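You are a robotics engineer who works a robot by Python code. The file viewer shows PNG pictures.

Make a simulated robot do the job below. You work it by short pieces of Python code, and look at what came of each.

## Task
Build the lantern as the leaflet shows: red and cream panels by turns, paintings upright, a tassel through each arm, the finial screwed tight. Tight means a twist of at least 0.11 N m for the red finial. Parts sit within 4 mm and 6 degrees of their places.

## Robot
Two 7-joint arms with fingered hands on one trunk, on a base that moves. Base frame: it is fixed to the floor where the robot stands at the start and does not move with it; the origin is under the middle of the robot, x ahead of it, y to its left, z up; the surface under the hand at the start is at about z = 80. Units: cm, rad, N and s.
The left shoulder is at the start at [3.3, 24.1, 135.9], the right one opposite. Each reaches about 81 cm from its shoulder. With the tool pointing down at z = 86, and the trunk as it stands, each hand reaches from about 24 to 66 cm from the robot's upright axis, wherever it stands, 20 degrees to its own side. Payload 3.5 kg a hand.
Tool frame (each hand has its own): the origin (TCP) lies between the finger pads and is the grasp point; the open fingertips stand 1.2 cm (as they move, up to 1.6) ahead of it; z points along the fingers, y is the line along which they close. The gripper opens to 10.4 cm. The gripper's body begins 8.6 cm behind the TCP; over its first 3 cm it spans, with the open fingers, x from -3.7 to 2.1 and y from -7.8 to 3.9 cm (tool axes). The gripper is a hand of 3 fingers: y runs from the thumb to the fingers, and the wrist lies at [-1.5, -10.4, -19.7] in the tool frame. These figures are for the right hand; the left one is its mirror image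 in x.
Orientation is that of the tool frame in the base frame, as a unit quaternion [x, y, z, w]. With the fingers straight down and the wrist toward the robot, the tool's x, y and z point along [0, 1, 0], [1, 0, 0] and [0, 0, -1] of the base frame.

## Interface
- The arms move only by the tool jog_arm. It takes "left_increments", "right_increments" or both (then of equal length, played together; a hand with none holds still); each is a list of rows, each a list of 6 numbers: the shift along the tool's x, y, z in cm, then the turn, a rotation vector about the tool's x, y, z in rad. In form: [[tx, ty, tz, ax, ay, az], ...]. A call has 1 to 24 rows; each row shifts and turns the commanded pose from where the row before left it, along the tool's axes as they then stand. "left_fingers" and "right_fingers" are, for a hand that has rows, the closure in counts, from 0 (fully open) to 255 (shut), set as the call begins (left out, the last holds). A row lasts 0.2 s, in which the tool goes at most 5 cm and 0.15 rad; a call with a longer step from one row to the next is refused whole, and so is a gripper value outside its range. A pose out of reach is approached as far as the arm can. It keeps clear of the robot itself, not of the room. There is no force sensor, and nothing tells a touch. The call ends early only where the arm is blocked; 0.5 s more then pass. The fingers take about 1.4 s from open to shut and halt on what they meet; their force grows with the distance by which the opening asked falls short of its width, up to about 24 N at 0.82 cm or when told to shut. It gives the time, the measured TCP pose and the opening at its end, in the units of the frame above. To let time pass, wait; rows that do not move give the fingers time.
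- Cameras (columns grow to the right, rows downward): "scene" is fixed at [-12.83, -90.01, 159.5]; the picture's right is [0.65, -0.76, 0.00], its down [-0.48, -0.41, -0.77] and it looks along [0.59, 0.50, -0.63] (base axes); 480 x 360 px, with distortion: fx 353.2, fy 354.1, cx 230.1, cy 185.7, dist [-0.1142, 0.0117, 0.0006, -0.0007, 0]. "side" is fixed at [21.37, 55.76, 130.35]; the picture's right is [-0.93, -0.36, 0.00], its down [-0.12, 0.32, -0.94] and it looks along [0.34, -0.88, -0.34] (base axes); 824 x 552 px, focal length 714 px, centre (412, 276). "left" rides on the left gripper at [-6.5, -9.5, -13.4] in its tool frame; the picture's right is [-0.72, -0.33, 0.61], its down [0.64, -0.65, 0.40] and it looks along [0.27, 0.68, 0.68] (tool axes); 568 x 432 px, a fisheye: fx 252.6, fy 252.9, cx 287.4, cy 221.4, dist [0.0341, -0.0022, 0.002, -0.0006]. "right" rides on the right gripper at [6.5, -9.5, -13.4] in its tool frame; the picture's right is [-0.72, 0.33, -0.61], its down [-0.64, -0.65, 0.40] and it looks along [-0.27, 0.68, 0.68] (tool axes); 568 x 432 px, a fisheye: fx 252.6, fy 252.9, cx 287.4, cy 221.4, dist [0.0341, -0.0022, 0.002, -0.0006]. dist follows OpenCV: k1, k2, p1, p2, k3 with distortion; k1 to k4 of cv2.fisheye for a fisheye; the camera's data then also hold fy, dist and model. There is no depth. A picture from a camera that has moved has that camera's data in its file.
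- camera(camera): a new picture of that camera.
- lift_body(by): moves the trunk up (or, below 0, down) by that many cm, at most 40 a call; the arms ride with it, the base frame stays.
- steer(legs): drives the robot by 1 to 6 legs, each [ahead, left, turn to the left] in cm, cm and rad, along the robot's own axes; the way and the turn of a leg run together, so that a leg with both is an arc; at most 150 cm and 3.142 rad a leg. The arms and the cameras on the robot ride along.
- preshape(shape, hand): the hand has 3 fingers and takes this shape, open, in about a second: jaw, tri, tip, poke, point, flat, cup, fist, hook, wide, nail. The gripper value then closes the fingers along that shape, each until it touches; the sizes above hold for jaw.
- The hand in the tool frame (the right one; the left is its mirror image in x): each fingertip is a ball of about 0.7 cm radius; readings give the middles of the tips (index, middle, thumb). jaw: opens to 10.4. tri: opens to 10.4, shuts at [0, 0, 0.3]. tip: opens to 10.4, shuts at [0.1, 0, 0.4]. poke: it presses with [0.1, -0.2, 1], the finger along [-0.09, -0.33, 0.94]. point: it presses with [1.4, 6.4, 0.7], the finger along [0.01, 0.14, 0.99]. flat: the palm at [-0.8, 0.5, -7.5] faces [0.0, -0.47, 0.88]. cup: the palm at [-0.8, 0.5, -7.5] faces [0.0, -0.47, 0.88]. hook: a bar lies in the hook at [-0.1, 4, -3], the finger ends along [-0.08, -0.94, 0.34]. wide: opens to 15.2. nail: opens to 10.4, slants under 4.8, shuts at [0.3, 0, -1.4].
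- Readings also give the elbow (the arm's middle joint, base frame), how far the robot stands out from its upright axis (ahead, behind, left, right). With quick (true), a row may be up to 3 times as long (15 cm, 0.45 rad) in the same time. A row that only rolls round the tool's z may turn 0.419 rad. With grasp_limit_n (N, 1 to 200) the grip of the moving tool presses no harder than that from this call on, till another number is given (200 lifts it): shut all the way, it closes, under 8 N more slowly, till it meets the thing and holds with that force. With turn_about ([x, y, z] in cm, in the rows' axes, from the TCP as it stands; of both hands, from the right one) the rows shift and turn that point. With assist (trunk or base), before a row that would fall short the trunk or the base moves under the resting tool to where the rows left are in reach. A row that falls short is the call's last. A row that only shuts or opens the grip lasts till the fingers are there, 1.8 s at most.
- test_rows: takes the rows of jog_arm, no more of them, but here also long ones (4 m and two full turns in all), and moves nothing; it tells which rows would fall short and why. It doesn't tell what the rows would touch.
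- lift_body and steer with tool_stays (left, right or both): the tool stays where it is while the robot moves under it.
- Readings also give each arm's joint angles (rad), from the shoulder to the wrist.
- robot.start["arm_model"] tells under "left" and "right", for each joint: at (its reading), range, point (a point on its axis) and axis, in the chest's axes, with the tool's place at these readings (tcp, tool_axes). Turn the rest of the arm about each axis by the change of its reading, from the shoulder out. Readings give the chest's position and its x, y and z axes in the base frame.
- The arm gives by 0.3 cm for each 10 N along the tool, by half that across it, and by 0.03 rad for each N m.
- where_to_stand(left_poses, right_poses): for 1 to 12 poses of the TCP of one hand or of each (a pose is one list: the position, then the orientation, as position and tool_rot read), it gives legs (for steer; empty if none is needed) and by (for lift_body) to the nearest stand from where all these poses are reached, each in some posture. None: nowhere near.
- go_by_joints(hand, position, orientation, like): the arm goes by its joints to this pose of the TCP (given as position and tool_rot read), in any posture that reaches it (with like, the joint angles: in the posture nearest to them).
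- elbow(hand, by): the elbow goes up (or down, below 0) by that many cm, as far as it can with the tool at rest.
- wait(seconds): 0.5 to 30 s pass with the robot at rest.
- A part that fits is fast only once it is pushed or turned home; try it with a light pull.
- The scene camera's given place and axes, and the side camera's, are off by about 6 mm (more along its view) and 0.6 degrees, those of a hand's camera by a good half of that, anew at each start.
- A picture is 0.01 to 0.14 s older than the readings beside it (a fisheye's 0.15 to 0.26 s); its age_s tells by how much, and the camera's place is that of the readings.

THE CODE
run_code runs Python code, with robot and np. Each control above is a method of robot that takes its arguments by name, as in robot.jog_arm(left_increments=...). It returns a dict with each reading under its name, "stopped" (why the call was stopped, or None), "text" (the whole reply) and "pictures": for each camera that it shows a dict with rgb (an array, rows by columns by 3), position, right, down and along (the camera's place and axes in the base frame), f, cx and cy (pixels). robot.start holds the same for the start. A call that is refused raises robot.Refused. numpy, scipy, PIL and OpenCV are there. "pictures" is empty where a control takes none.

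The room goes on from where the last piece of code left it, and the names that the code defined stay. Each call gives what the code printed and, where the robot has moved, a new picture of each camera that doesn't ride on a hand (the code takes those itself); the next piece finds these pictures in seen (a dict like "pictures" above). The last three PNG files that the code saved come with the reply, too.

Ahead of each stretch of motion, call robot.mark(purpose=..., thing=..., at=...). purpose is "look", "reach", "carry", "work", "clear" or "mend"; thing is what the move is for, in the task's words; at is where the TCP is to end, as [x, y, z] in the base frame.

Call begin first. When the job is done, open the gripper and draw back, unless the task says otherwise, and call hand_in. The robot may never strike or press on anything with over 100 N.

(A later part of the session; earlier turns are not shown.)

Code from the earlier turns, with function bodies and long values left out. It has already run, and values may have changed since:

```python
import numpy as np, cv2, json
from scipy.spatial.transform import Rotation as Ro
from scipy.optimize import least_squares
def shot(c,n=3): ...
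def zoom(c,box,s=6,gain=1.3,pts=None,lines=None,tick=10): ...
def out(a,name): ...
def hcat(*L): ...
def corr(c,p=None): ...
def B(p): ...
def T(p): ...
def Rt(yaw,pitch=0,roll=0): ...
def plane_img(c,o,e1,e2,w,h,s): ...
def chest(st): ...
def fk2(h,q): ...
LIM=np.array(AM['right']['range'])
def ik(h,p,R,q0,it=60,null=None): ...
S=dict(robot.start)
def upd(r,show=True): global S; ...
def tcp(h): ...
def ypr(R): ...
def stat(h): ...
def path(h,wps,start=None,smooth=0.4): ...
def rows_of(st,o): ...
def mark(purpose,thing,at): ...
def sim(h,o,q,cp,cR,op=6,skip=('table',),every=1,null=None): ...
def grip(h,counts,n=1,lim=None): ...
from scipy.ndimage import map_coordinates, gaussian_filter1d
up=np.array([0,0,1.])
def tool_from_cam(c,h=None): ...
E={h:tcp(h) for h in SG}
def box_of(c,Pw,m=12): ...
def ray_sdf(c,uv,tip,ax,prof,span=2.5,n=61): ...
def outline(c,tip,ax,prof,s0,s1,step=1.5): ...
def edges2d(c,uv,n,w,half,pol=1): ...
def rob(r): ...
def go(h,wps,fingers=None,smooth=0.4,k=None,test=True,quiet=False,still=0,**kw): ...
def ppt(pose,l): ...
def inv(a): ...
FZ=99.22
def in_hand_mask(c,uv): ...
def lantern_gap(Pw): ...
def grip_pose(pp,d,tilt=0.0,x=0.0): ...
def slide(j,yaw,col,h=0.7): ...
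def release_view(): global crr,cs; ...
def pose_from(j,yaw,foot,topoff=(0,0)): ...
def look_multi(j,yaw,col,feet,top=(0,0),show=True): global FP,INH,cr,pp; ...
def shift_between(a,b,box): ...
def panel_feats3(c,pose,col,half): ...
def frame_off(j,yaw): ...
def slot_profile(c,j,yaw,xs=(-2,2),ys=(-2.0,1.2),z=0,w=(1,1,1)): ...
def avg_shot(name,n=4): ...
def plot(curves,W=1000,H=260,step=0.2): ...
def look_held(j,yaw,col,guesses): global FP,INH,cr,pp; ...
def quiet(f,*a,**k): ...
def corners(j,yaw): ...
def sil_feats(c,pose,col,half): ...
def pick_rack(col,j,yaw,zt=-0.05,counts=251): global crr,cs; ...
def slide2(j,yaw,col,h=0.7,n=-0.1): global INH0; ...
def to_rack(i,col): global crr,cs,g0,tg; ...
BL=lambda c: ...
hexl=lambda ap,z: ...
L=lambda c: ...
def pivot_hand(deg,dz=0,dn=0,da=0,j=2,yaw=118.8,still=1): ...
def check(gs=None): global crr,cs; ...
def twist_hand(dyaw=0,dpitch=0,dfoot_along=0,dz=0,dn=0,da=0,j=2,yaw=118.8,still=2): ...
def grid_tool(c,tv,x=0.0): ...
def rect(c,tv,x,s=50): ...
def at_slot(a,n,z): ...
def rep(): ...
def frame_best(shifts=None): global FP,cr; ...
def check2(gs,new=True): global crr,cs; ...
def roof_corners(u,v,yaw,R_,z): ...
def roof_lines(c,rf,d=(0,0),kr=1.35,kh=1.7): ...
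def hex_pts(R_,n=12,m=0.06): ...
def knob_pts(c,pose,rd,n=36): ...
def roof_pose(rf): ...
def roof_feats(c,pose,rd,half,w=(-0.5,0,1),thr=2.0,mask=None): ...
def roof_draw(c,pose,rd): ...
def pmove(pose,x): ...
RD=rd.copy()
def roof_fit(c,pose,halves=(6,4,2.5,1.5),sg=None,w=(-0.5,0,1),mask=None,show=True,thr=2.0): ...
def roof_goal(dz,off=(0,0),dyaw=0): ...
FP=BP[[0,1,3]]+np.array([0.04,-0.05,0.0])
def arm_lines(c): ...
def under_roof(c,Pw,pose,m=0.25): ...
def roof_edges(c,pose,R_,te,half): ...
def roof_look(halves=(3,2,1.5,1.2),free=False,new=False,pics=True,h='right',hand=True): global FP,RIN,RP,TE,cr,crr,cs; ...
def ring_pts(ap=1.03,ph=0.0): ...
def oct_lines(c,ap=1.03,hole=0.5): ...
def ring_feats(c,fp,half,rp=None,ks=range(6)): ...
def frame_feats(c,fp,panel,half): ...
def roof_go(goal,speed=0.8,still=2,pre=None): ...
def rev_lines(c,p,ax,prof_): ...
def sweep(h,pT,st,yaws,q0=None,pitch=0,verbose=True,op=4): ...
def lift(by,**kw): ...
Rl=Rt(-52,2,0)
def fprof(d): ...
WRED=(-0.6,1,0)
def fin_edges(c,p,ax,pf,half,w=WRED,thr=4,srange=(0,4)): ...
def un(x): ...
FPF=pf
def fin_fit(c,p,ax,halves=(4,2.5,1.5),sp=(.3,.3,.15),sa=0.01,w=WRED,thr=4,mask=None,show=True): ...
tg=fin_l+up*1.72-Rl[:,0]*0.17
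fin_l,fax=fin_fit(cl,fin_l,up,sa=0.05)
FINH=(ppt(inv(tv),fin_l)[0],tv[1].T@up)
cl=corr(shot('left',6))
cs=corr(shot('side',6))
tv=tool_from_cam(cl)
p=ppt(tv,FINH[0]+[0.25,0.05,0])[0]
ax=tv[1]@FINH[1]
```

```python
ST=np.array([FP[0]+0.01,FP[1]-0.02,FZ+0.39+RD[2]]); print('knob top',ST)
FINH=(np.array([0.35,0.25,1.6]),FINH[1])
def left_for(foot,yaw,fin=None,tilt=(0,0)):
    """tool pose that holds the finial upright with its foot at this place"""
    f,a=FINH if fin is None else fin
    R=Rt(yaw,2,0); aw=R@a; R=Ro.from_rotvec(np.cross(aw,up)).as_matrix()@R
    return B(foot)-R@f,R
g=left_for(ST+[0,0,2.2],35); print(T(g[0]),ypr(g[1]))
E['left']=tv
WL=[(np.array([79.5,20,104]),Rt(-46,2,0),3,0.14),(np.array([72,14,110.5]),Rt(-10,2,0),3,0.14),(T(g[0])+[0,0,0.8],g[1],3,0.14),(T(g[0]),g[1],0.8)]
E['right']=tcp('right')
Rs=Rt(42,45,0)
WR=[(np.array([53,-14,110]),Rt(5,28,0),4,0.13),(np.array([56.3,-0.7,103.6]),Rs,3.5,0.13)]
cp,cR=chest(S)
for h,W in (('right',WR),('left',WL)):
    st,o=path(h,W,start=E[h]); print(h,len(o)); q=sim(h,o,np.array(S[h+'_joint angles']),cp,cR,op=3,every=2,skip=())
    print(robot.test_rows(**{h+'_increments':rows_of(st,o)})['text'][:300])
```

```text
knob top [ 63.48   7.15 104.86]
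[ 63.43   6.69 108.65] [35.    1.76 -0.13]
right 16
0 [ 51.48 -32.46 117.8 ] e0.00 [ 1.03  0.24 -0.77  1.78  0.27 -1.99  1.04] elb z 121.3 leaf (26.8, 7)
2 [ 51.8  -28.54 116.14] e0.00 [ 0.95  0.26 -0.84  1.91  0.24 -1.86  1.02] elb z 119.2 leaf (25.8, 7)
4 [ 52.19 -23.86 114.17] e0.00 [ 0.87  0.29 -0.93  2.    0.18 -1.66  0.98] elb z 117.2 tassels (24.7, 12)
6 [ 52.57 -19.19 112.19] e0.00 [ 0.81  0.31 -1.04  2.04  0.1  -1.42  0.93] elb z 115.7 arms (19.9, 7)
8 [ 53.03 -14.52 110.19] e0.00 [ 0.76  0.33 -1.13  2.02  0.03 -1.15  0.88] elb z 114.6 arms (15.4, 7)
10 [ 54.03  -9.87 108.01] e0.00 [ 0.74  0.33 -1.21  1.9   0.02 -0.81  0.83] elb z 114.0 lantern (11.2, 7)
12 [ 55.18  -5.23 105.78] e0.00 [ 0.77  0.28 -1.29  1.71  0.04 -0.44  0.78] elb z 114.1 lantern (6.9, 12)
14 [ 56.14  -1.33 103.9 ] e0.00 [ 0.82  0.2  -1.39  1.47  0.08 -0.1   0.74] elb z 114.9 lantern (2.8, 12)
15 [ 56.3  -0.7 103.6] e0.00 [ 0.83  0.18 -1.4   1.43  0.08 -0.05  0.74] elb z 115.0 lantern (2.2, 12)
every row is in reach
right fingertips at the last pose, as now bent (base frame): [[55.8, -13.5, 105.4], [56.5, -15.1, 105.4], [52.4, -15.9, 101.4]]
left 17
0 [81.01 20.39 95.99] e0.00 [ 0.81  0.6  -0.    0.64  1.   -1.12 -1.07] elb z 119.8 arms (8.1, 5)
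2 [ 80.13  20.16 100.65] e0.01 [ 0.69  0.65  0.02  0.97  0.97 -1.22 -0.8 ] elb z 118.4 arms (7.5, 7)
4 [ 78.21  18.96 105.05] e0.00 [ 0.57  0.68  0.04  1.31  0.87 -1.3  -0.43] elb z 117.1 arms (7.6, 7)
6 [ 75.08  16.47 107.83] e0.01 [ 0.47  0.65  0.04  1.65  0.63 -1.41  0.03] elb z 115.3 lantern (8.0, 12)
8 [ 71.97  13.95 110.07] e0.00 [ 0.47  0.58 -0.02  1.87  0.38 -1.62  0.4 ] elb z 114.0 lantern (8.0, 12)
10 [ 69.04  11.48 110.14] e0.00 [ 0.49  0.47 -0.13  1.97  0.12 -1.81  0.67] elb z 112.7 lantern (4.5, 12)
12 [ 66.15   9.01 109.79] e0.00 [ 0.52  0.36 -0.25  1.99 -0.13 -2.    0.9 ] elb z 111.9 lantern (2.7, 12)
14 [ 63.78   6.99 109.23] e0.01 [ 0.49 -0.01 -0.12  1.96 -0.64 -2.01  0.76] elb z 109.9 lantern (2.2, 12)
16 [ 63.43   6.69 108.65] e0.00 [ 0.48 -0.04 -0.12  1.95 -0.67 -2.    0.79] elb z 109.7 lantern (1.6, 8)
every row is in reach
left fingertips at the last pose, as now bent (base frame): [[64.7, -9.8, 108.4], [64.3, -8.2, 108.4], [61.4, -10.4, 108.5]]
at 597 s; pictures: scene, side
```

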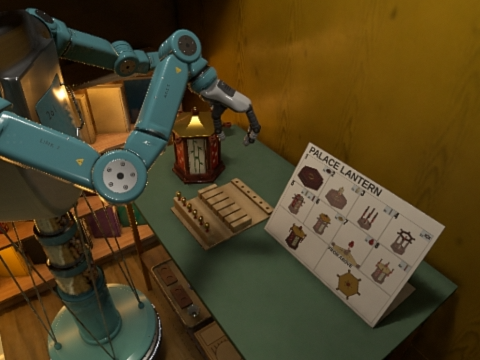

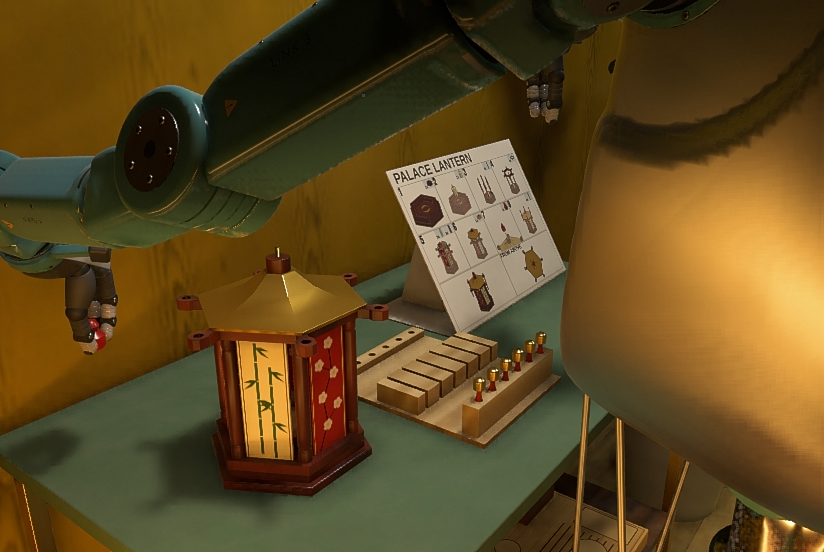

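```python
def swivel(h,q,dz,cp,cR):
    p,R,pts,ax=fk2(h,q); z0=(cp+cR@pts[3])[2]
    for i in range(300):
        pc,Rc,pts,ax=fk2(h,q); z=(cp+cR@pts[3])[2]
        if abs(z-z0-dz)<0.1: break
        J=np.vstack([np.cross(ax,pc-pts).T,20*ax.T]); n=np.linalg.svd(J)[2][-1]
        gz=((cp+cR@fk2(h,q+0.01*n)[2][3])[2]-z)/0.01; q=np.clip(q+0.02*n*np.sign(gz*(z0+dz-z)),LIM[:,0],LIM[:,1]); q,e=ik(h,p,R,q)
    return q,z
q0=np.array(S['left_joint angles'])
for dz in (5,8):
    q,z=swivel('left',q0,dz,cp,cR); print('dz',dz,q,z)
    st,o=path('left',WL,start=E['left']); q=sim('left',o,q,cp,cR,op=3,every=8,skip=())
    oo=[left_for(ST+[0,0,0.8],y) for y in range(35,-170,-10)]; q=sim('left',oo,q,cp,cR,op=3,every=2,skip=('lantern',))
```

```text
dz 5 [ 1.1   0.83 -1.4   0.56  2.24 -0.77 -1.15] 125.27651803496218
0 [81.01 20.39 95.99] e0.00 [ 1.12  0.87 -1.42  0.64  2.22 -0.74 -1.09] elb z 125.9 arms (8.1, 5)
8 [ 71.97  13.95 110.07] e0.00 [ 1.62  1.22 -1.8   1.87  0.87 -1.02  1.19] elb z 135.3 lantern (8.0, 12)
16 [ 63.43   6.69 108.65] e0.00 [ 1.54  0.79 -1.74  1.95  0.91 -1.81  2.22] elb z 133.6 lantern (1.6, 8)
0 [ 63.43   6.69 107.25] e0.00 [ 1.51  0.79 -1.76  1.93  0.88 -1.78  2.24] elb z 133.0 arms (9.6, 12)
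2 [ 63.28   6.73 107.25] e0.00 [ 1.54  0.91 -1.81  2.06  0.76 -1.58  1.97] elb z 133.7 arms (9.5, 12)
4 [ 63.15   6.83 107.25] e0.00 [ 1.57  1.04 -1.86  2.13  0.68 -1.31  1.67] elb z 134.3 arms (9.7, 12)
6 [ 63.06   6.96 107.25] e0.00 [ 1.6   1.16 -1.89  2.12  0.71 -1.01  1.3 ] elb z 134.8 arms (9.6, 12)
8 [ 63.02   7.11 107.25] e0.00 [ 1.66  1.23 -1.95  2.05  0.95 -0.71  0.79] elb z 135.4 arms (9.6, 12)
10 [ 63.04   7.27 107.25] e0.00 [ 1.73  1.22 -2.03  1.91  1.48 -0.56  0.02] elb z 136.1 arms (9.7, 7)
12 [ 63.1    7.41 107.25] e0.00 [ 1.67  1.17 -1.95  1.73  2.01 -0.68 -0.75] elb z 135.6 arms (9.6, 12)
14 [ 63.22   7.52 107.25] e0.01 [ 1.59  1.08 -1.85  1.53  2.24 -0.94 -1.23] elb z 134.7 arms (9.6, 12)
16 [ 63.36   7.59 107.25] e0.00 [ 1.56  0.95 -1.81  1.32  2.32 -1.23 -1.58] elb z 134.1 arms (9.8, 12)
18 [ 63.52   7.6  107.25] e0.00 [ 1.55  0.8  -1.8   1.12  2.31 -1.49 -1.88] elb z 133.7 arms (9.6, 12)
20 [ 63.67   7.56 107.25] e0.00 [ 1.54  0.66 -1.81  0.95  2.25 -1.7  -2.18] elb z 133.4 arms (9.5, 12)
dz 8 [ 1.29  0.81 -2.03  0.56  2.86 -0.69 -1.33] 127.51811609540451
0 [81.01 20.39 95.99] e0.00 [ 1.34  0.85 -2.06  0.64  2.84 -0.65 -1.29] elb z 128.6 arms (8.1, 5)
8 [ 71.97  13.95 110.07] e0.00 [ 2.14  1.08 -2.48  1.87  0.92 -0.81  1.4 ] elb z 141.9 lantern (8.0, 12)
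16 [ 63.43   6.69 108.65] e0.00 [ 1.94  0.65 -2.27  1.95  1.14 -1.5   2.41] elb z 142.4 lantern (1.6, 8)
0 [ 63.43   6.69 107.25] e0.00 [ 1.91  0.64 -2.28  1.93  1.12 -1.48  2.43] elb z 141.6 arms (9.6, 12)
2 [ 63.28   6.73 107.25] e0.00 [ 1.97  0.75 -2.36  2.06  0.91 -1.32  2.21] elb z 142.2 arms (9.5, 12)
4 [ 63.15   6.83 107.25] e0.00 [ 2.03  0.87 -2.44  2.13  0.74 -1.09  1.94] elb z 142.3 arms (9.7, 12)
6 [ 63.06   6.96 107.25] e0.01 [ 2.1   0.98 -2.53  2.12  0.67 -0.8   1.61] elb z 142.3 arms (9.7, 12)
8 [ 63.02   7.11 107.25] e0.01 [ 2.14  1.06 -2.57  2.05  0.85 -0.5   1.09] elb z 141.8 arms (9.6, 12)
10 [ 63.04   7.27 107.25] e0.01 [ 2.13  1.07 -2.57  1.91  1.62 -0.32  0.03] elb z 141.5 arms (9.7, 7)
12 [ 63.1    7.41 107.25] e0.00 [ 1.89  1.12 -2.25  1.73  2.17 -0.58 -0.84] elb z 138.3 arms (9.6, 12)
14 [ 63.22   7.52 107.25] e0.00 [ 1.75  1.05 -2.09  1.53  2.38 -0.88 -1.31] elb z 136.9 arms (9.6, 12)
16 [ 63.36   7.59 107.25] e0.00 [ 1.69  0.92 -2.02  1.32  2.45 -1.17 -1.65] elb z 136.1 arms (9.8, 12)
18 [ 63.52   7.6  107.25] e0.00 [ 1.65  0.78 -1.99  1.12  2.44 -1.43 -1.94] elb z 135.5 arms (9.6, 12)
20 [ 63.67   7.56 107.25] e0.00 [ 1.62  0.64 -1.99  0.95  2.38 -1.65 -2.23] elb z 134.9 arms (9.5, 12)
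at 597 s; pictures: none, as the robot has not moved
```

```python
def both(wl,wr,lf=None,rf=None,still=1,smooth=0.4,**kw):
    stL,oL=path('left',wl,start=E['left'],smooth=smooth); stR,oR=path('right',wr,start=E['right'],smooth=smooth); n=max(len(oL),len(oR))+still; oL+=[oL[-1]]*(n-len(oL)); oR+=[oR[-1]]*(n-len(oR))
    rl,rr=rows_of(stL,oL),rows_of(stR,oR); assert n<=24,n
    t=robot.test_rows(left_increments=rl,right_increments=rr)['text']
    if 'fall short' in t: print(t); raise RuntimeError('short')
    a=dict(left_increments=rl,right_increments=rr)
    if lf is not None: a['left_fingers']=lf
    if rf is not None: a['right_fingers']=rf
    r=upd(robot.jog_arm(**a,**kw)); E['left']=oL[-1]; E['right']=oR[-1]; stat('left'); stat('right'); return r
upd(robot.elbow(hand='left',by=5)); stat('left'); E['left']=tcp('left')
both(WL,WR,rf=250,still=2)
cl=corr(shot('left',6)); cs=corr(shot('side',6)); crr=corr(shot('right',6))
out(hcat(zoom(cl,(0,0,568,432),1,1.5),zoom(crr,(0,0,568,432),1,1.5)),'c.png')
```

```text
left t=599.1 T [81.01 20.53 95.25] ypr [-52.14   1.87  -0.03] w 2.16 q [ 1.06  0.83 -1.26  0.56  2.12 -0.79 -1.13] elb [ 49.32  31.41 124.93]
left t=603.3 T [ 63.39   6.49 108.71] ypr [35.01  1.43  0.16] w 2.22 q [ 1.4   0.8  -1.56  1.94  0.84 -1.89  2.15] elb [ 51.55  28.92 131.04]
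right t=603.3 T [ 56.06  -0.76 103.66] ypr [42.   44.84  0.15] w 0.28 q [ 0.84  0.19 -1.41  1.44  0.12 -0.05  0.71] elb [ 19.91 -33.79 114.84]
at 603 s; pictures: scene, side, c.png
```

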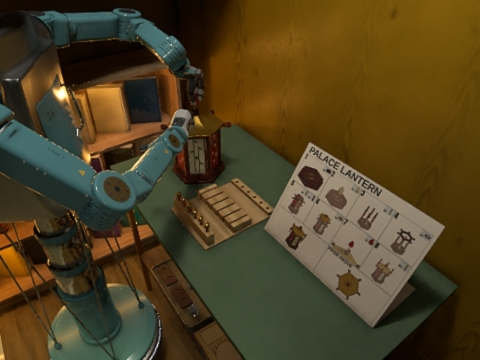

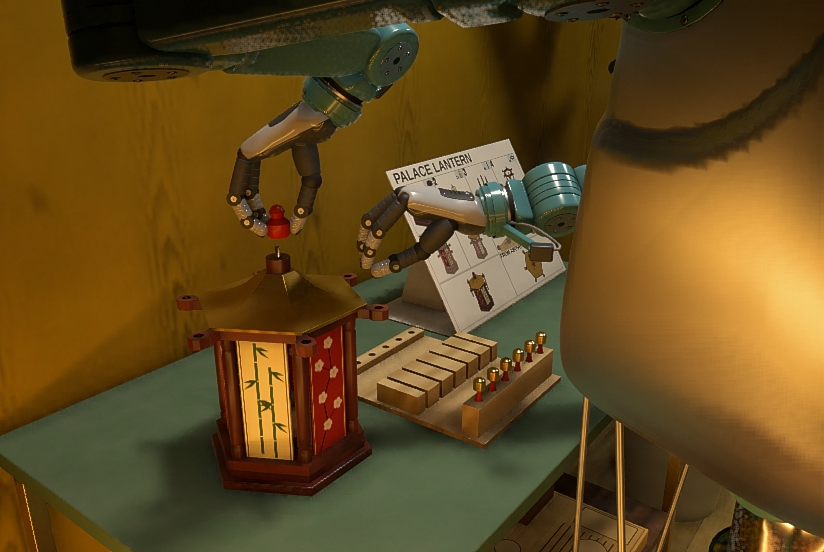

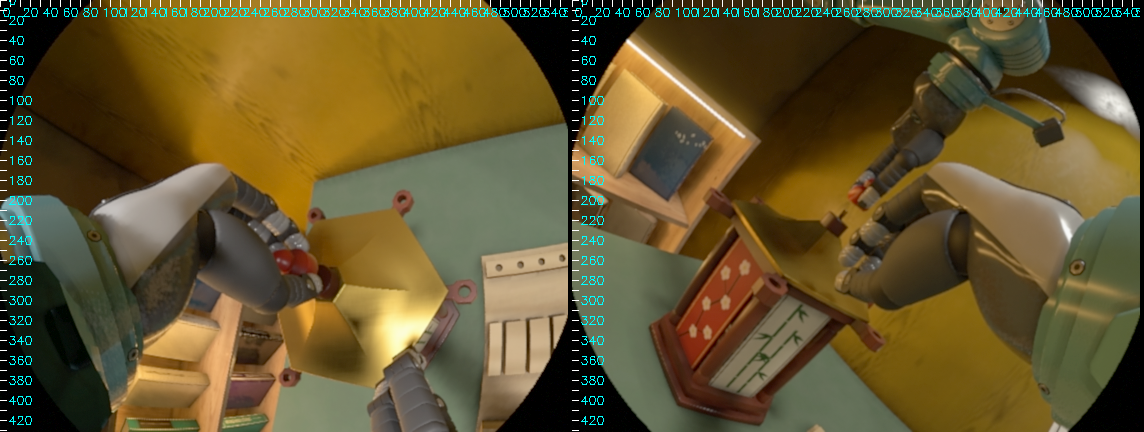

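```python
def vplane(c,ctr,w=3.0,z0=-2.2,z1=6.3,s=80,gain=1.6,grid=True):
    d=ctr-c['position']; d[2]=0; d/=np.linalg.norm(d); e1=np.cross(d,up)
    im=plane_img(c,ctr-e1*w+up*z1,e1,-up,2*w,z1-z0,s); im=(255*(im/255.)**(1/gain)).astype(np.uint8).copy()
    if grid:
        for x in np.arange(-2,2.1,1): cv2.line(im,(int((x+w)*s),0),(int((x+w)*s),im.shape[0]),(255,0,255) if x==0 else (0,140,140),1)
        for z in np.arange(np.ceil(z0),z1): cv2.line(im,(0,int((z1-z)*s)),(12,int((z1-z)*s)),(255,255,255),1); cv2.putText(im,'%d'%z,(14,int((z1-z)*s)+4),0,0.45,(0,255,255),1)
    return im,e1
cs=corr(shot('side',10)); crr=corr(shot('right',10))
a,e1s=vplane(cs,B(ST)); b,e1r=vplane(crr,B(ST),gain=1.9); print(T(e1s),T(e1r))
out(hcat(a,b,zoom(cl,(255,225,355,320),7,1.7)),'c.png')
```

```text
[-0.68 -0.74  0.  ] [ 0.52 -0.86  0.  ]
at 603 s; pictures: c.png
```

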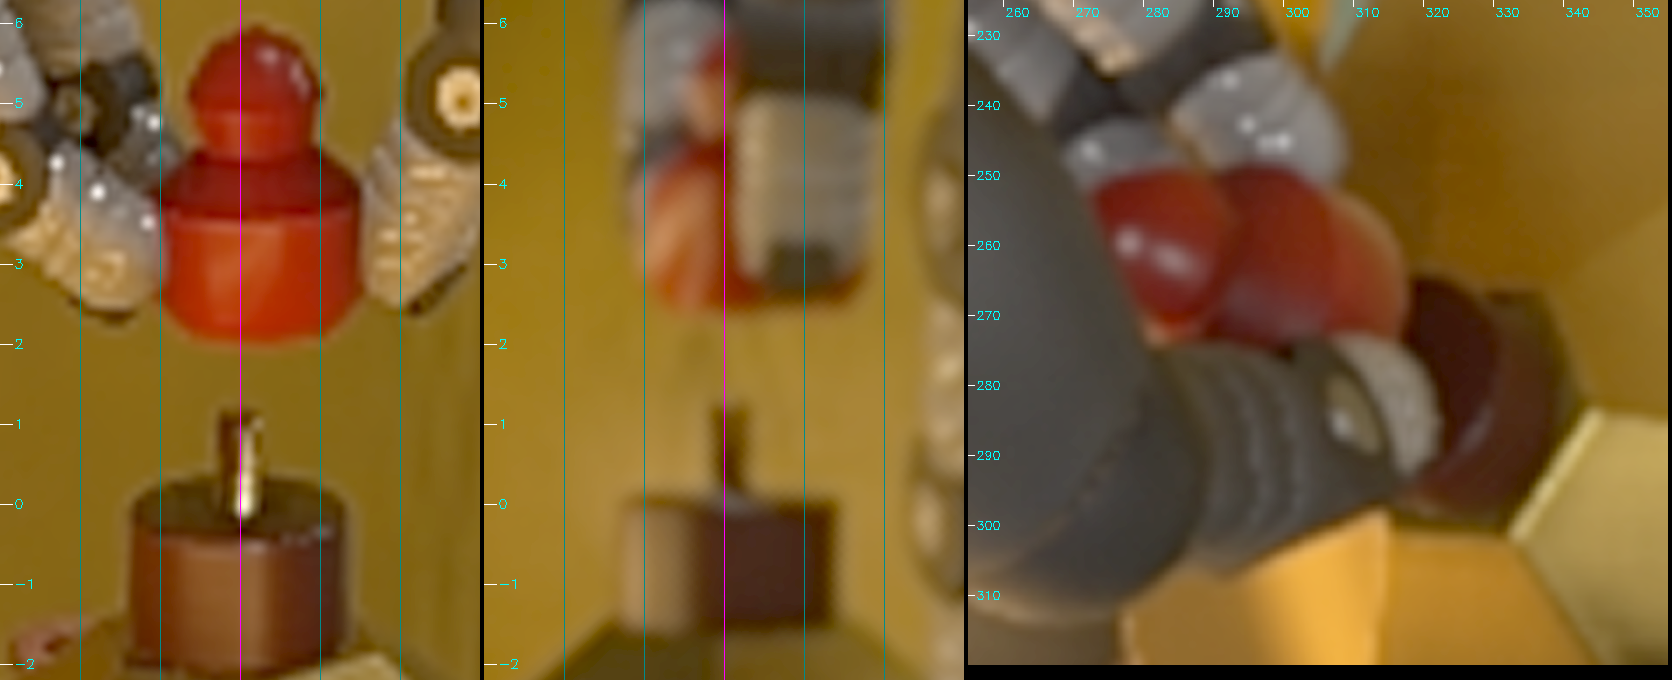

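```python
KPF=[(-1.55,0),(-1.55,1.36),(-0.06,1.36),(0,1.3),(0,0.26),(1.15,0.26),(1.15,0)]
WW=(-0.6,1,-0.5)
def colat(c,q): return np.stack([map_coordinates(c['rgb'][...,k].astype(float),[q[:,1],q[:,0]],order=1,mode='nearest') for k in range(3)],1)
def sil_edges(c,p,ax,pf,half,srange,thr=2.5,red=False):
    uv,n=outline(c,p,ax,pf,*srange,step=0.8); e,b=edges2d(c,uv,n,WW,half,1); o=colat(c,e+2.2*n); i=colat(c,e-1.8*n)
    wall=(o[:,2]<0.33*o[:,1])&(o[:,1]>0.55*o[:,0])&(o[:,1]>35); ok=(b>thr)&wall
    if red: ok&=i[:,1]<0.55*i[:,0]
    return e[ok]
def fin_look(new=True,halves=(4,2.5,1.5),pics=True,guess=None,cams=('side','right'),sa=0.04):
    """finial against the knob: each camera is shifted onto the knob"""
    global FO,cs,crr,cl
    if new: cs=corr(shot('side',8)); crr=corr(shot('right',8)); cl=corr(shot('left',4))
    C=[dict(side=cs,right=crr)[k] for k in cams]; K0=B(ST); sh=[]
    for c in C:
        d=K0-c['position']; d[2]=0; d/=np.linalg.norm(d); e1=np.cross(d,up); x=np.zeros(2)
        for half in (5,)+tuple(halves):
            e=sil_edges(c,K0+e1*x[0]+up*x[1],up,KPF,half,(-1.3,1.2 if FO[2]>1.2 else -0.001))
            f=lambda x:np.r_[0.6*rob(ray_sdf(c,e,K0+e1*x[0]+up*x[1],up,KPF)/0.05),x/[0.5,0.15]]
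            if len(e): x=least_squares(f,x+1e-9,jac=lambda x:np.stack([(f(x+d_)-f(x-d_))/0.04 for d_ in np.eye(2)*0.02],1),max_nfev=10).x
        sh.append((K0+e1*x[0]+up*x[1],x,e,e1))
    x0=np.array(FO if guess is None else guess,float); x=x0.copy(); SG=np.r_[.4,.4,.4,sa,sa]
    axx=lambda x:(up+B([x[3],x[4],0]))/np.linalg.norm(up+B([x[3],x[4],0]))
    for half in halves:
        ED=[sil_edges(c,s_[0]+B(x[:3]),axx(x),FPF,half,(0,4),red=True) for c,s_ in zip(C,sh)]
        def f(x): f.r=[ray_sdf(c,e,s_[0]+B(x[:3]),axx(x),FPF) if len(e) else np.zeros(0) for c,e,s_ in zip(C,ED,sh)]; return np.r_[0.6*rob(np.concatenate(f.r)/0.05),(x-x0)/SG]
        s=least_squares(f,x+1e-9,jac=lambda x:np.stack([(f(x+d)-f(x-d))/(2*d.max()) for d in np.diag([.02,.02,.02,.005,.005])],1),max_nfev=10); x=s.x
    f(x); FO=x; sd=np.sqrt(np.diag(np.linalg.inv(s.jac.T@s.jac)))
    print('knob shifts',[(s_[1].round(2),len(s_[2])) for s_ in sh],'| finial foot vs knob top',x[:3],'tilt',np.degrees(x[3:]),'sd',sd[:3],np.degrees(sd[3:]),[(len(r),float(np.median(np.abs(r)).round(3)) if len(r) else 0) for r in f.r])
    if pics:
        ims=[]
        for c,s_,e in zip(C,sh,ED):
            p=s_[0]+B(x[:3]); bx=box_of(c,np.array([s_[0]-up*1.6,p+up*3.4]),20)
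            ims.append(zoom(c,bx,10,1.7,pts=np.vstack([e,s_[2]]),lines=[(l,(0,255,0)) for l in rev_lines(c,p,axx(x),[FPF[i] for i in (2,3,5)])+rev_lines(c,s_[0],up,[KPF[2]])]))
        out(hcat(*ims),'c.png')
    fin_look.K=[s_[0] for s_ in sh]
FO=np.array([0,-0.25,2.35,0,0]); fin_look(new=False)
```

```text
knob shifts [(array([-0.03, -0.05]), 44), (array([-0.03, -0.03]), 4)] | finial foot vs knob top [ 0.09 -0.33  2.45] tilt [-1.96  0.3 ] sd [0.05 0.04 0.02] [1.13 1.18] [(50, 0.028), (37, 0.029)]
at 603 s; pictures: c.png
```

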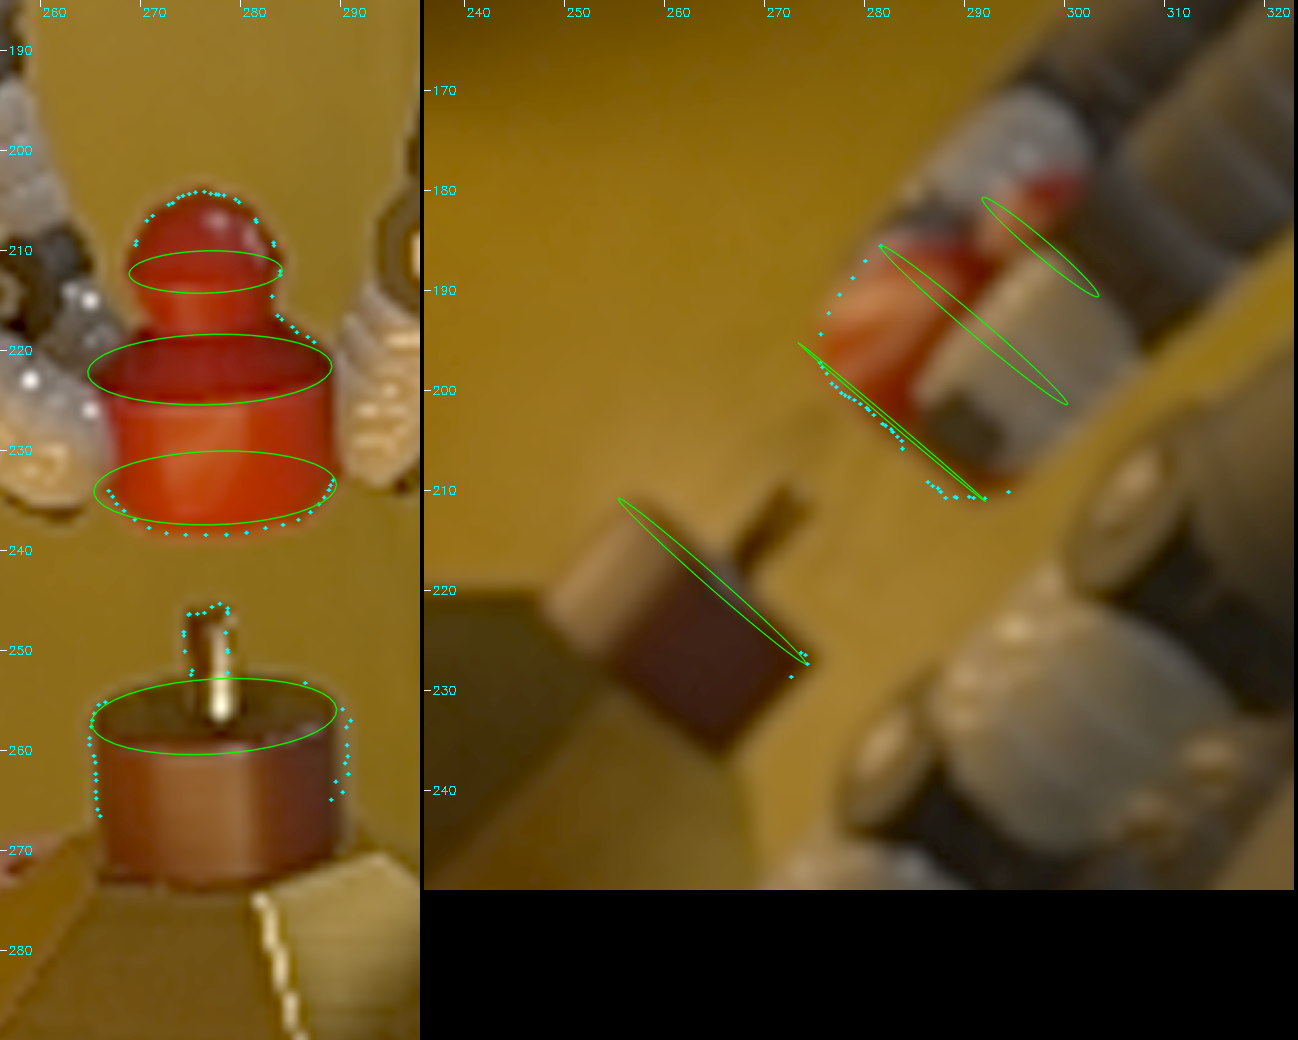

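```python
FPF=[(0,0),(0,1.12),(0.22,1.34)]+FPF[3:]
def sil_edges(c,p,ax,pf,half,srange,thr=2.5,red=False):
    uv,n=outline(c,p,ax,pf,*srange,step=0.8); e,b=edges2d(c,uv,n,(-0.3,1,-0.2) if red else (0,1,-0.2),half,1); o=colat(c,e+2.2*n); i=colat(c,e-1.8*n)
    wall=(o[:,2]<0.36*o[:,1])&(o[:,1]>0.55*o[:,0])&(o[:,1]>35); ok=(b>thr)&wall
    if red: ok&=i[:,1]<0.55*i[:,0]
    return e[ok]
fin_look(new=False)
```

```text
knob shifts [(array([-0.02, -0.04]), 52), (array([0.05, 0.06]), 50)] | finial foot vs knob top [ 0.07 -0.44  2.39] tilt [-0.29  1.56] sd [0.06 0.04 0.02] [1.2 1.2] [(49, 0.031), (26, 0.013)]
at 603 s; pictures: c.png
```

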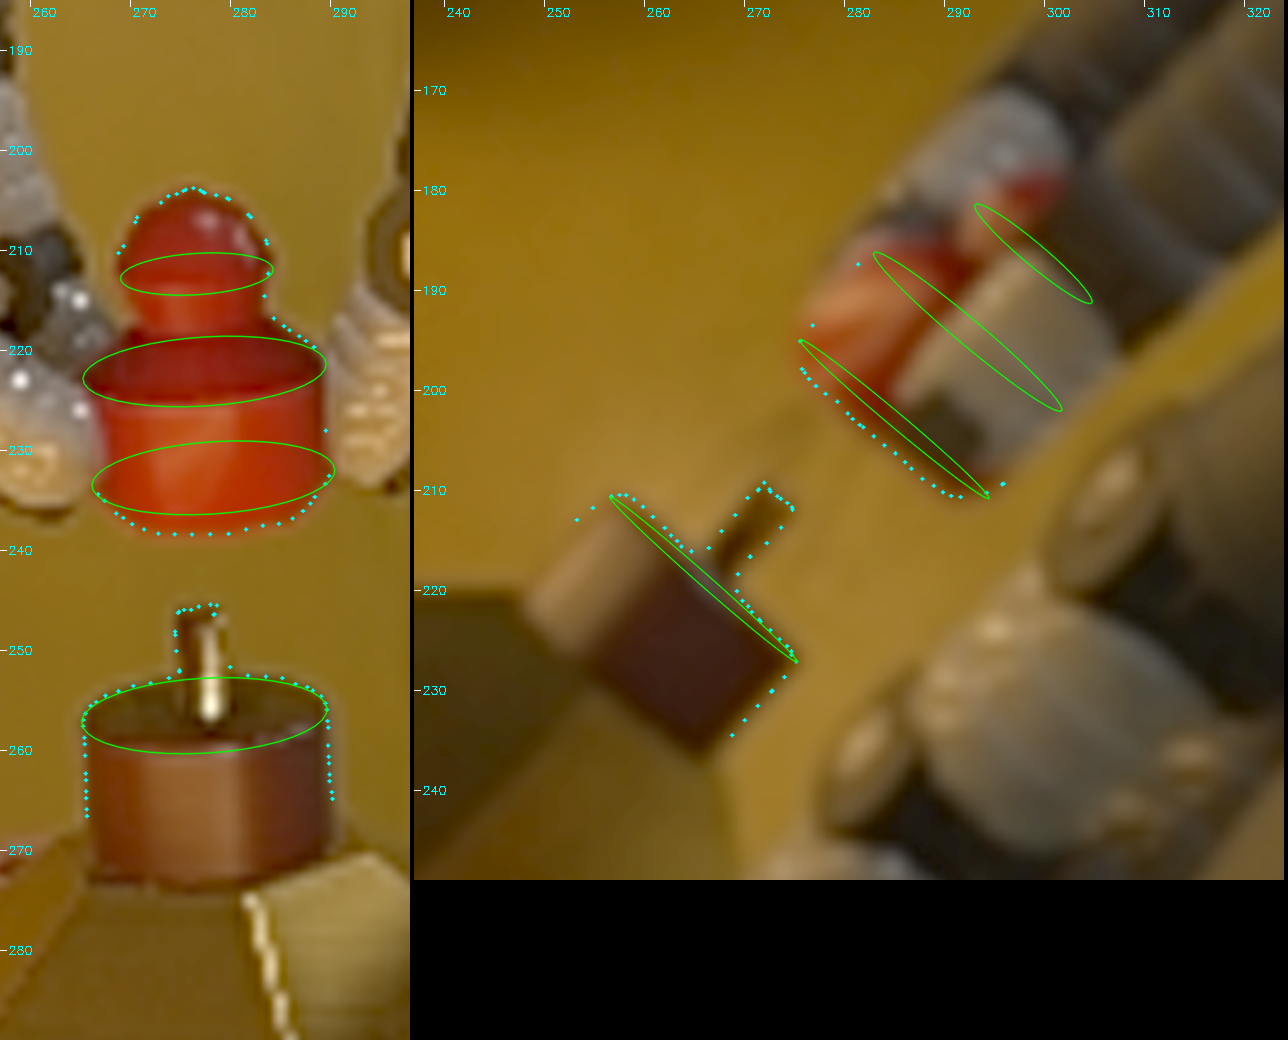

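```python
def left_shift(d,speed=0.5,still=2,dyaw=0,rot=None):
    e=tcp('left'); E['left']=e; R=e[1] if rot is None else Ro.from_rotvec(B(np.radians(rot))).as_matrix()@e[1]
    return go('left',[(T(e[0])+d,R,speed,0.03)],smooth=0.2,still=still,k=0)
left_shift(np.array([-0.06,0.39,-0.92]))
FO=FO*[0,0,1,1,1]+[0,0,-0.92,0,0]
fin_look()
a,e1s=vplane(cs,fin_look.K[0],z1=5.5); b,e1r=vplane(crr,fin_look.K[1],gain=1.9,z1=5.5); out(hcat(a,b,zoom(cl,(255,225,355,320),6,1.7)),'d.png')
```

```text
left t=604.6 aim [ 63.33   6.88 107.79] read-aim [ 0.1  -0.05 -0.04] [-0.04 -0.11 -0.  ] w 2.12 q [ 1.38  0.81 -1.57  1.94  0.82 -1.87  2.15] elb [ 51.58  29.46 130.5 ]
knob shifts [(array([-0.02, -0.04]), 43), (array([0.05, 0.05]), 45)] | finial foot vs knob top [ 0.04 -0.09  1.43] tilt [-0.08  2.56] sd [0.05 0.04 0.02] [1.11 1.11] [(50, 0.024), (30, 0.017)]
at 605 s; pictures: scene, side, c.png, d.png
```

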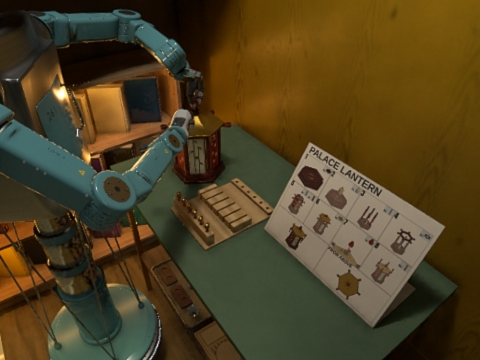

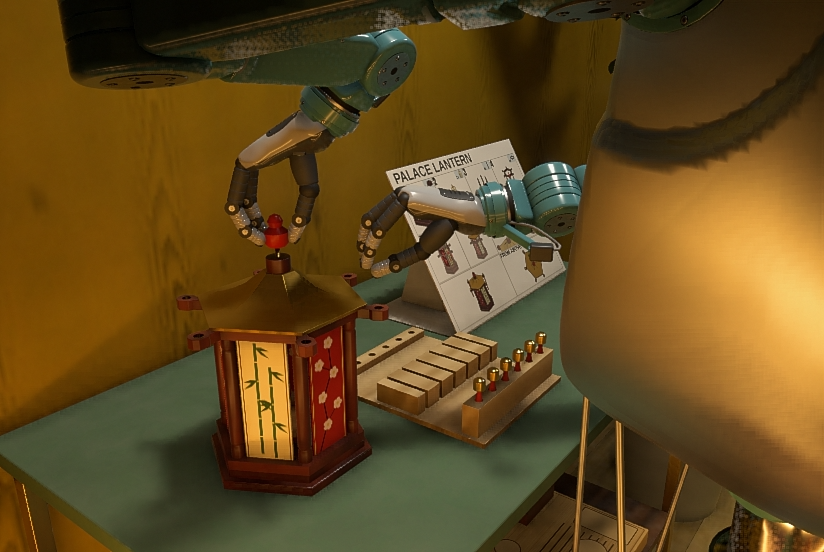

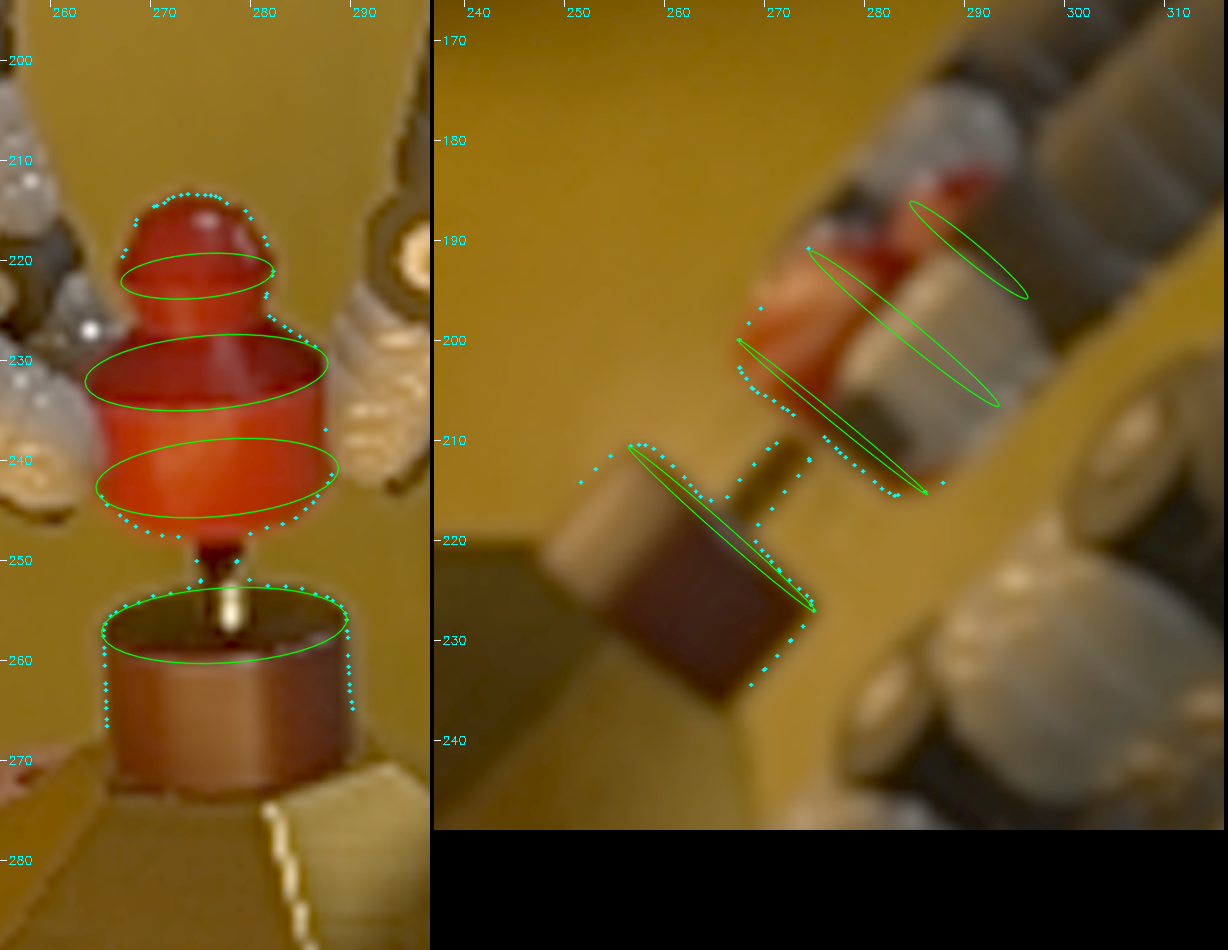

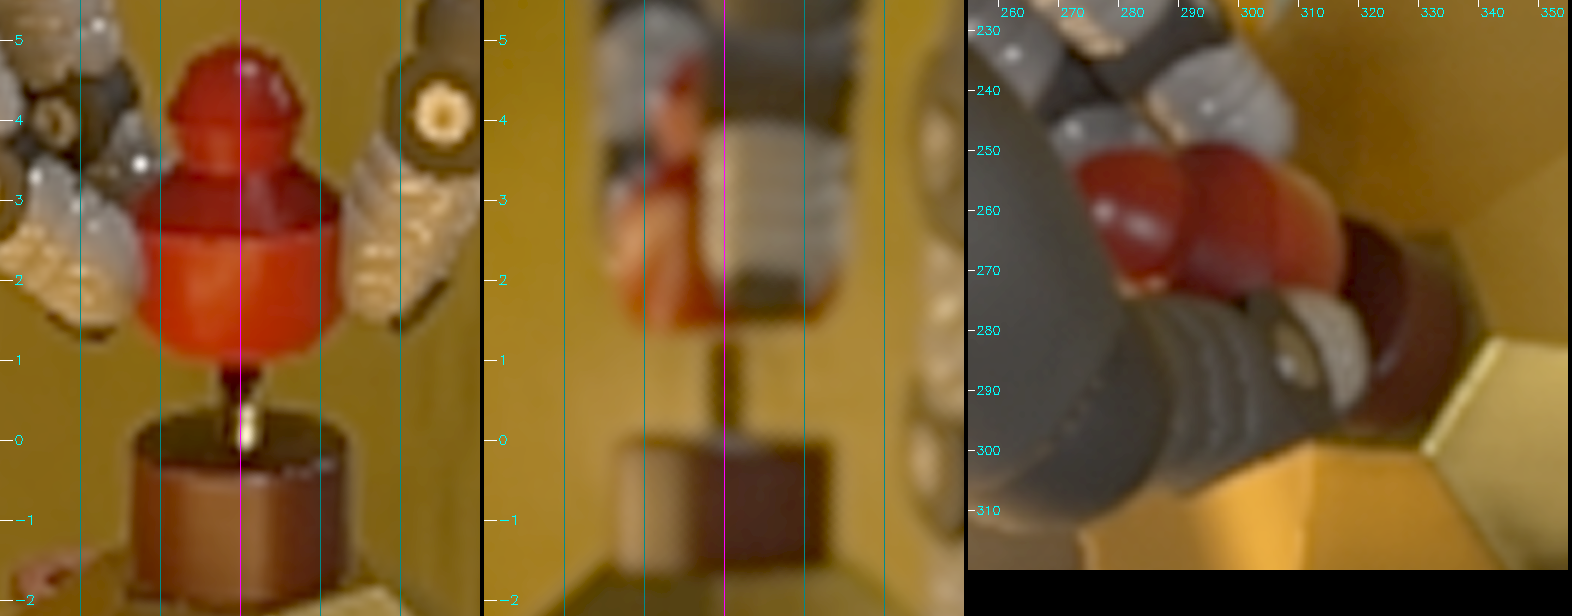

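```python
e=tcp('left'); E['left']=e; R=Ro.from_rotvec(B(np.radians([2.0,0,0]))).as_matrix()@e[1]
go('left',[(T(e[0])+[-0.04,0.02,-0.15],R,0.3,0.03),(T(e[0])+[-0.04,0.02,-0.6],R,0.2,0.03)],smooth=0.2,still=2,k=0)
FO=np.array([0,0,0.9,0,0.0])
def views(name='d.png'):
    a,e1s=vplane(cs,fin_look.K[0],z1=5.2); b,e1r=vplane(crr,fin_look.K[1],gain=1.9,z1=5.2); out(hcat(a,b,zoom(cl,(255,225,355,320),6,1.7)),name)
fin_look(pics=False); views(); print(S['left_fingertips'])
```

```text
left t=606.1 aim [ 63.4    6.85 107.15] read-aim [ 0.07 -0.03  0.09] [ 0.17 -0.07  0.21] w 2.12 q [ 1.39  0.78 -1.61  1.91  0.81 -1.88  2.15] elb [ 51.68  28.73 130.6 ]
knob shifts [(array([-0.03, -0.04]), 26), (array([0.03, 0.03]), 11)] | finial foot vs knob top [0.03 0.04 0.92] tilt [-0.39 -0.32] sd [0.05 0.04 0.02] [1.41 1.12] [(40, 0.018), (27, 0.011)]
[[-0.68, 1.62, 0.36], [1.12, 1.84, 0.44], [0.05, -1.57, 0.21]]
at 606 s; pictures: scene, side, d.png
```

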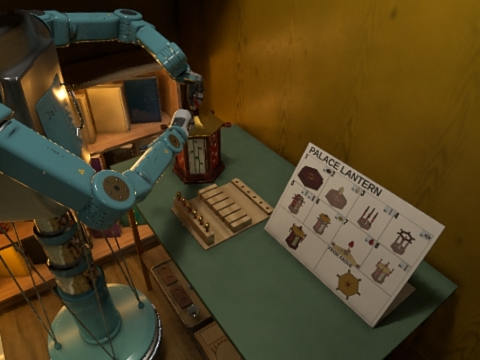

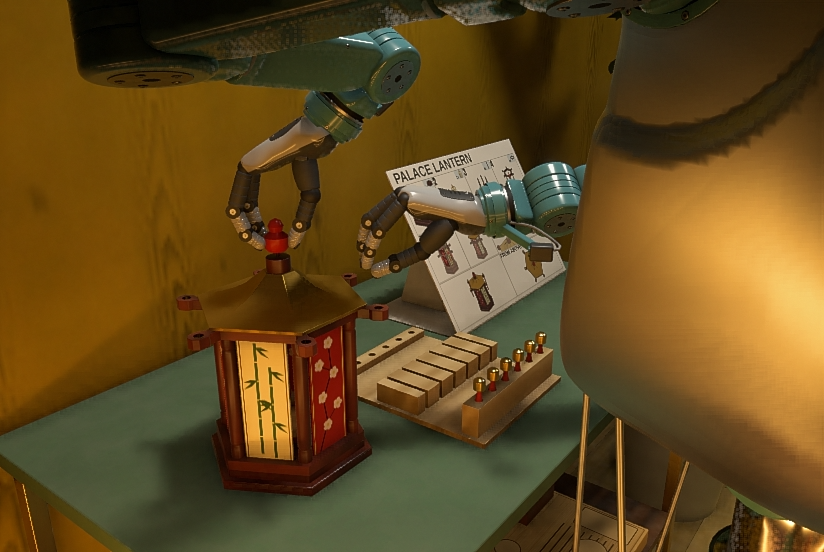

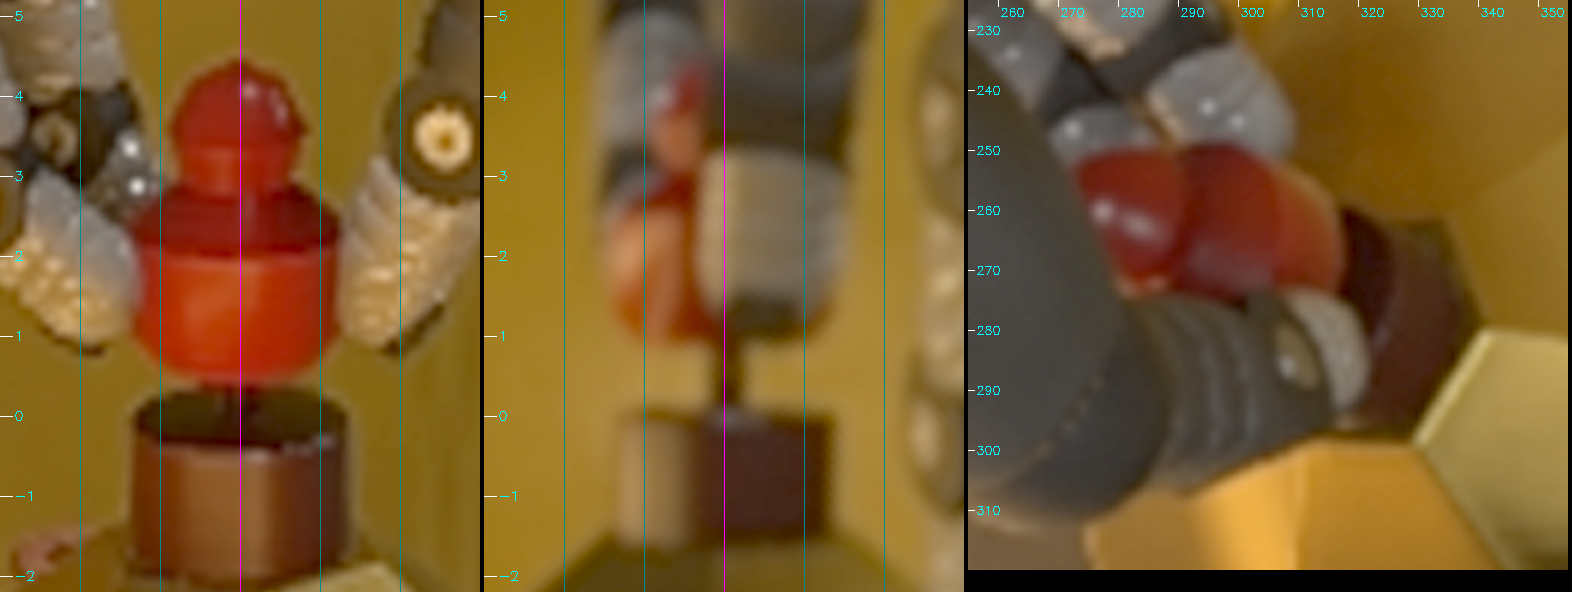

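```python
z0=T(tcp('left')[0])[2]
left_shift(np.array([-0.02,-0.02,-0.38]),speed=0.2)
FO=np.array([0,0,0.65,0,0.0]); fin_look(pics=False); views(); print(S['left_fingertips'],'hand went',T(tcp('left')[0])[2]-z0)
```

```text
left t=607.4 aim [ 63.45   6.8  106.86] read-aim [0.03 0.17 0.05] [-0.04 -0.1  -0.1 ] w 2.12 q [ 1.38  0.78 -1.61  1.91  0.8  -1.87  2.16] elb [ 51.76  28.51 130.24]
knob shifts [(array([-0.01, -0.04]), 27), (array([0.03, 0.03]), 14)] | finial foot vs knob top [ 0.05 -0.05  0.54] tilt [ 0.14 -0.79] sd [0.05 0.05 0.02] [1.55 1.15] [(43, 0.013), (19, 0.01)]
[[-0.57, 1.68, 0.45], [1.12, 1.84, 0.44], [-0.08, -1.59, 0.19]] hand went -0.3299999999999983
at 607 s; pictures: scene, side, d.png
```

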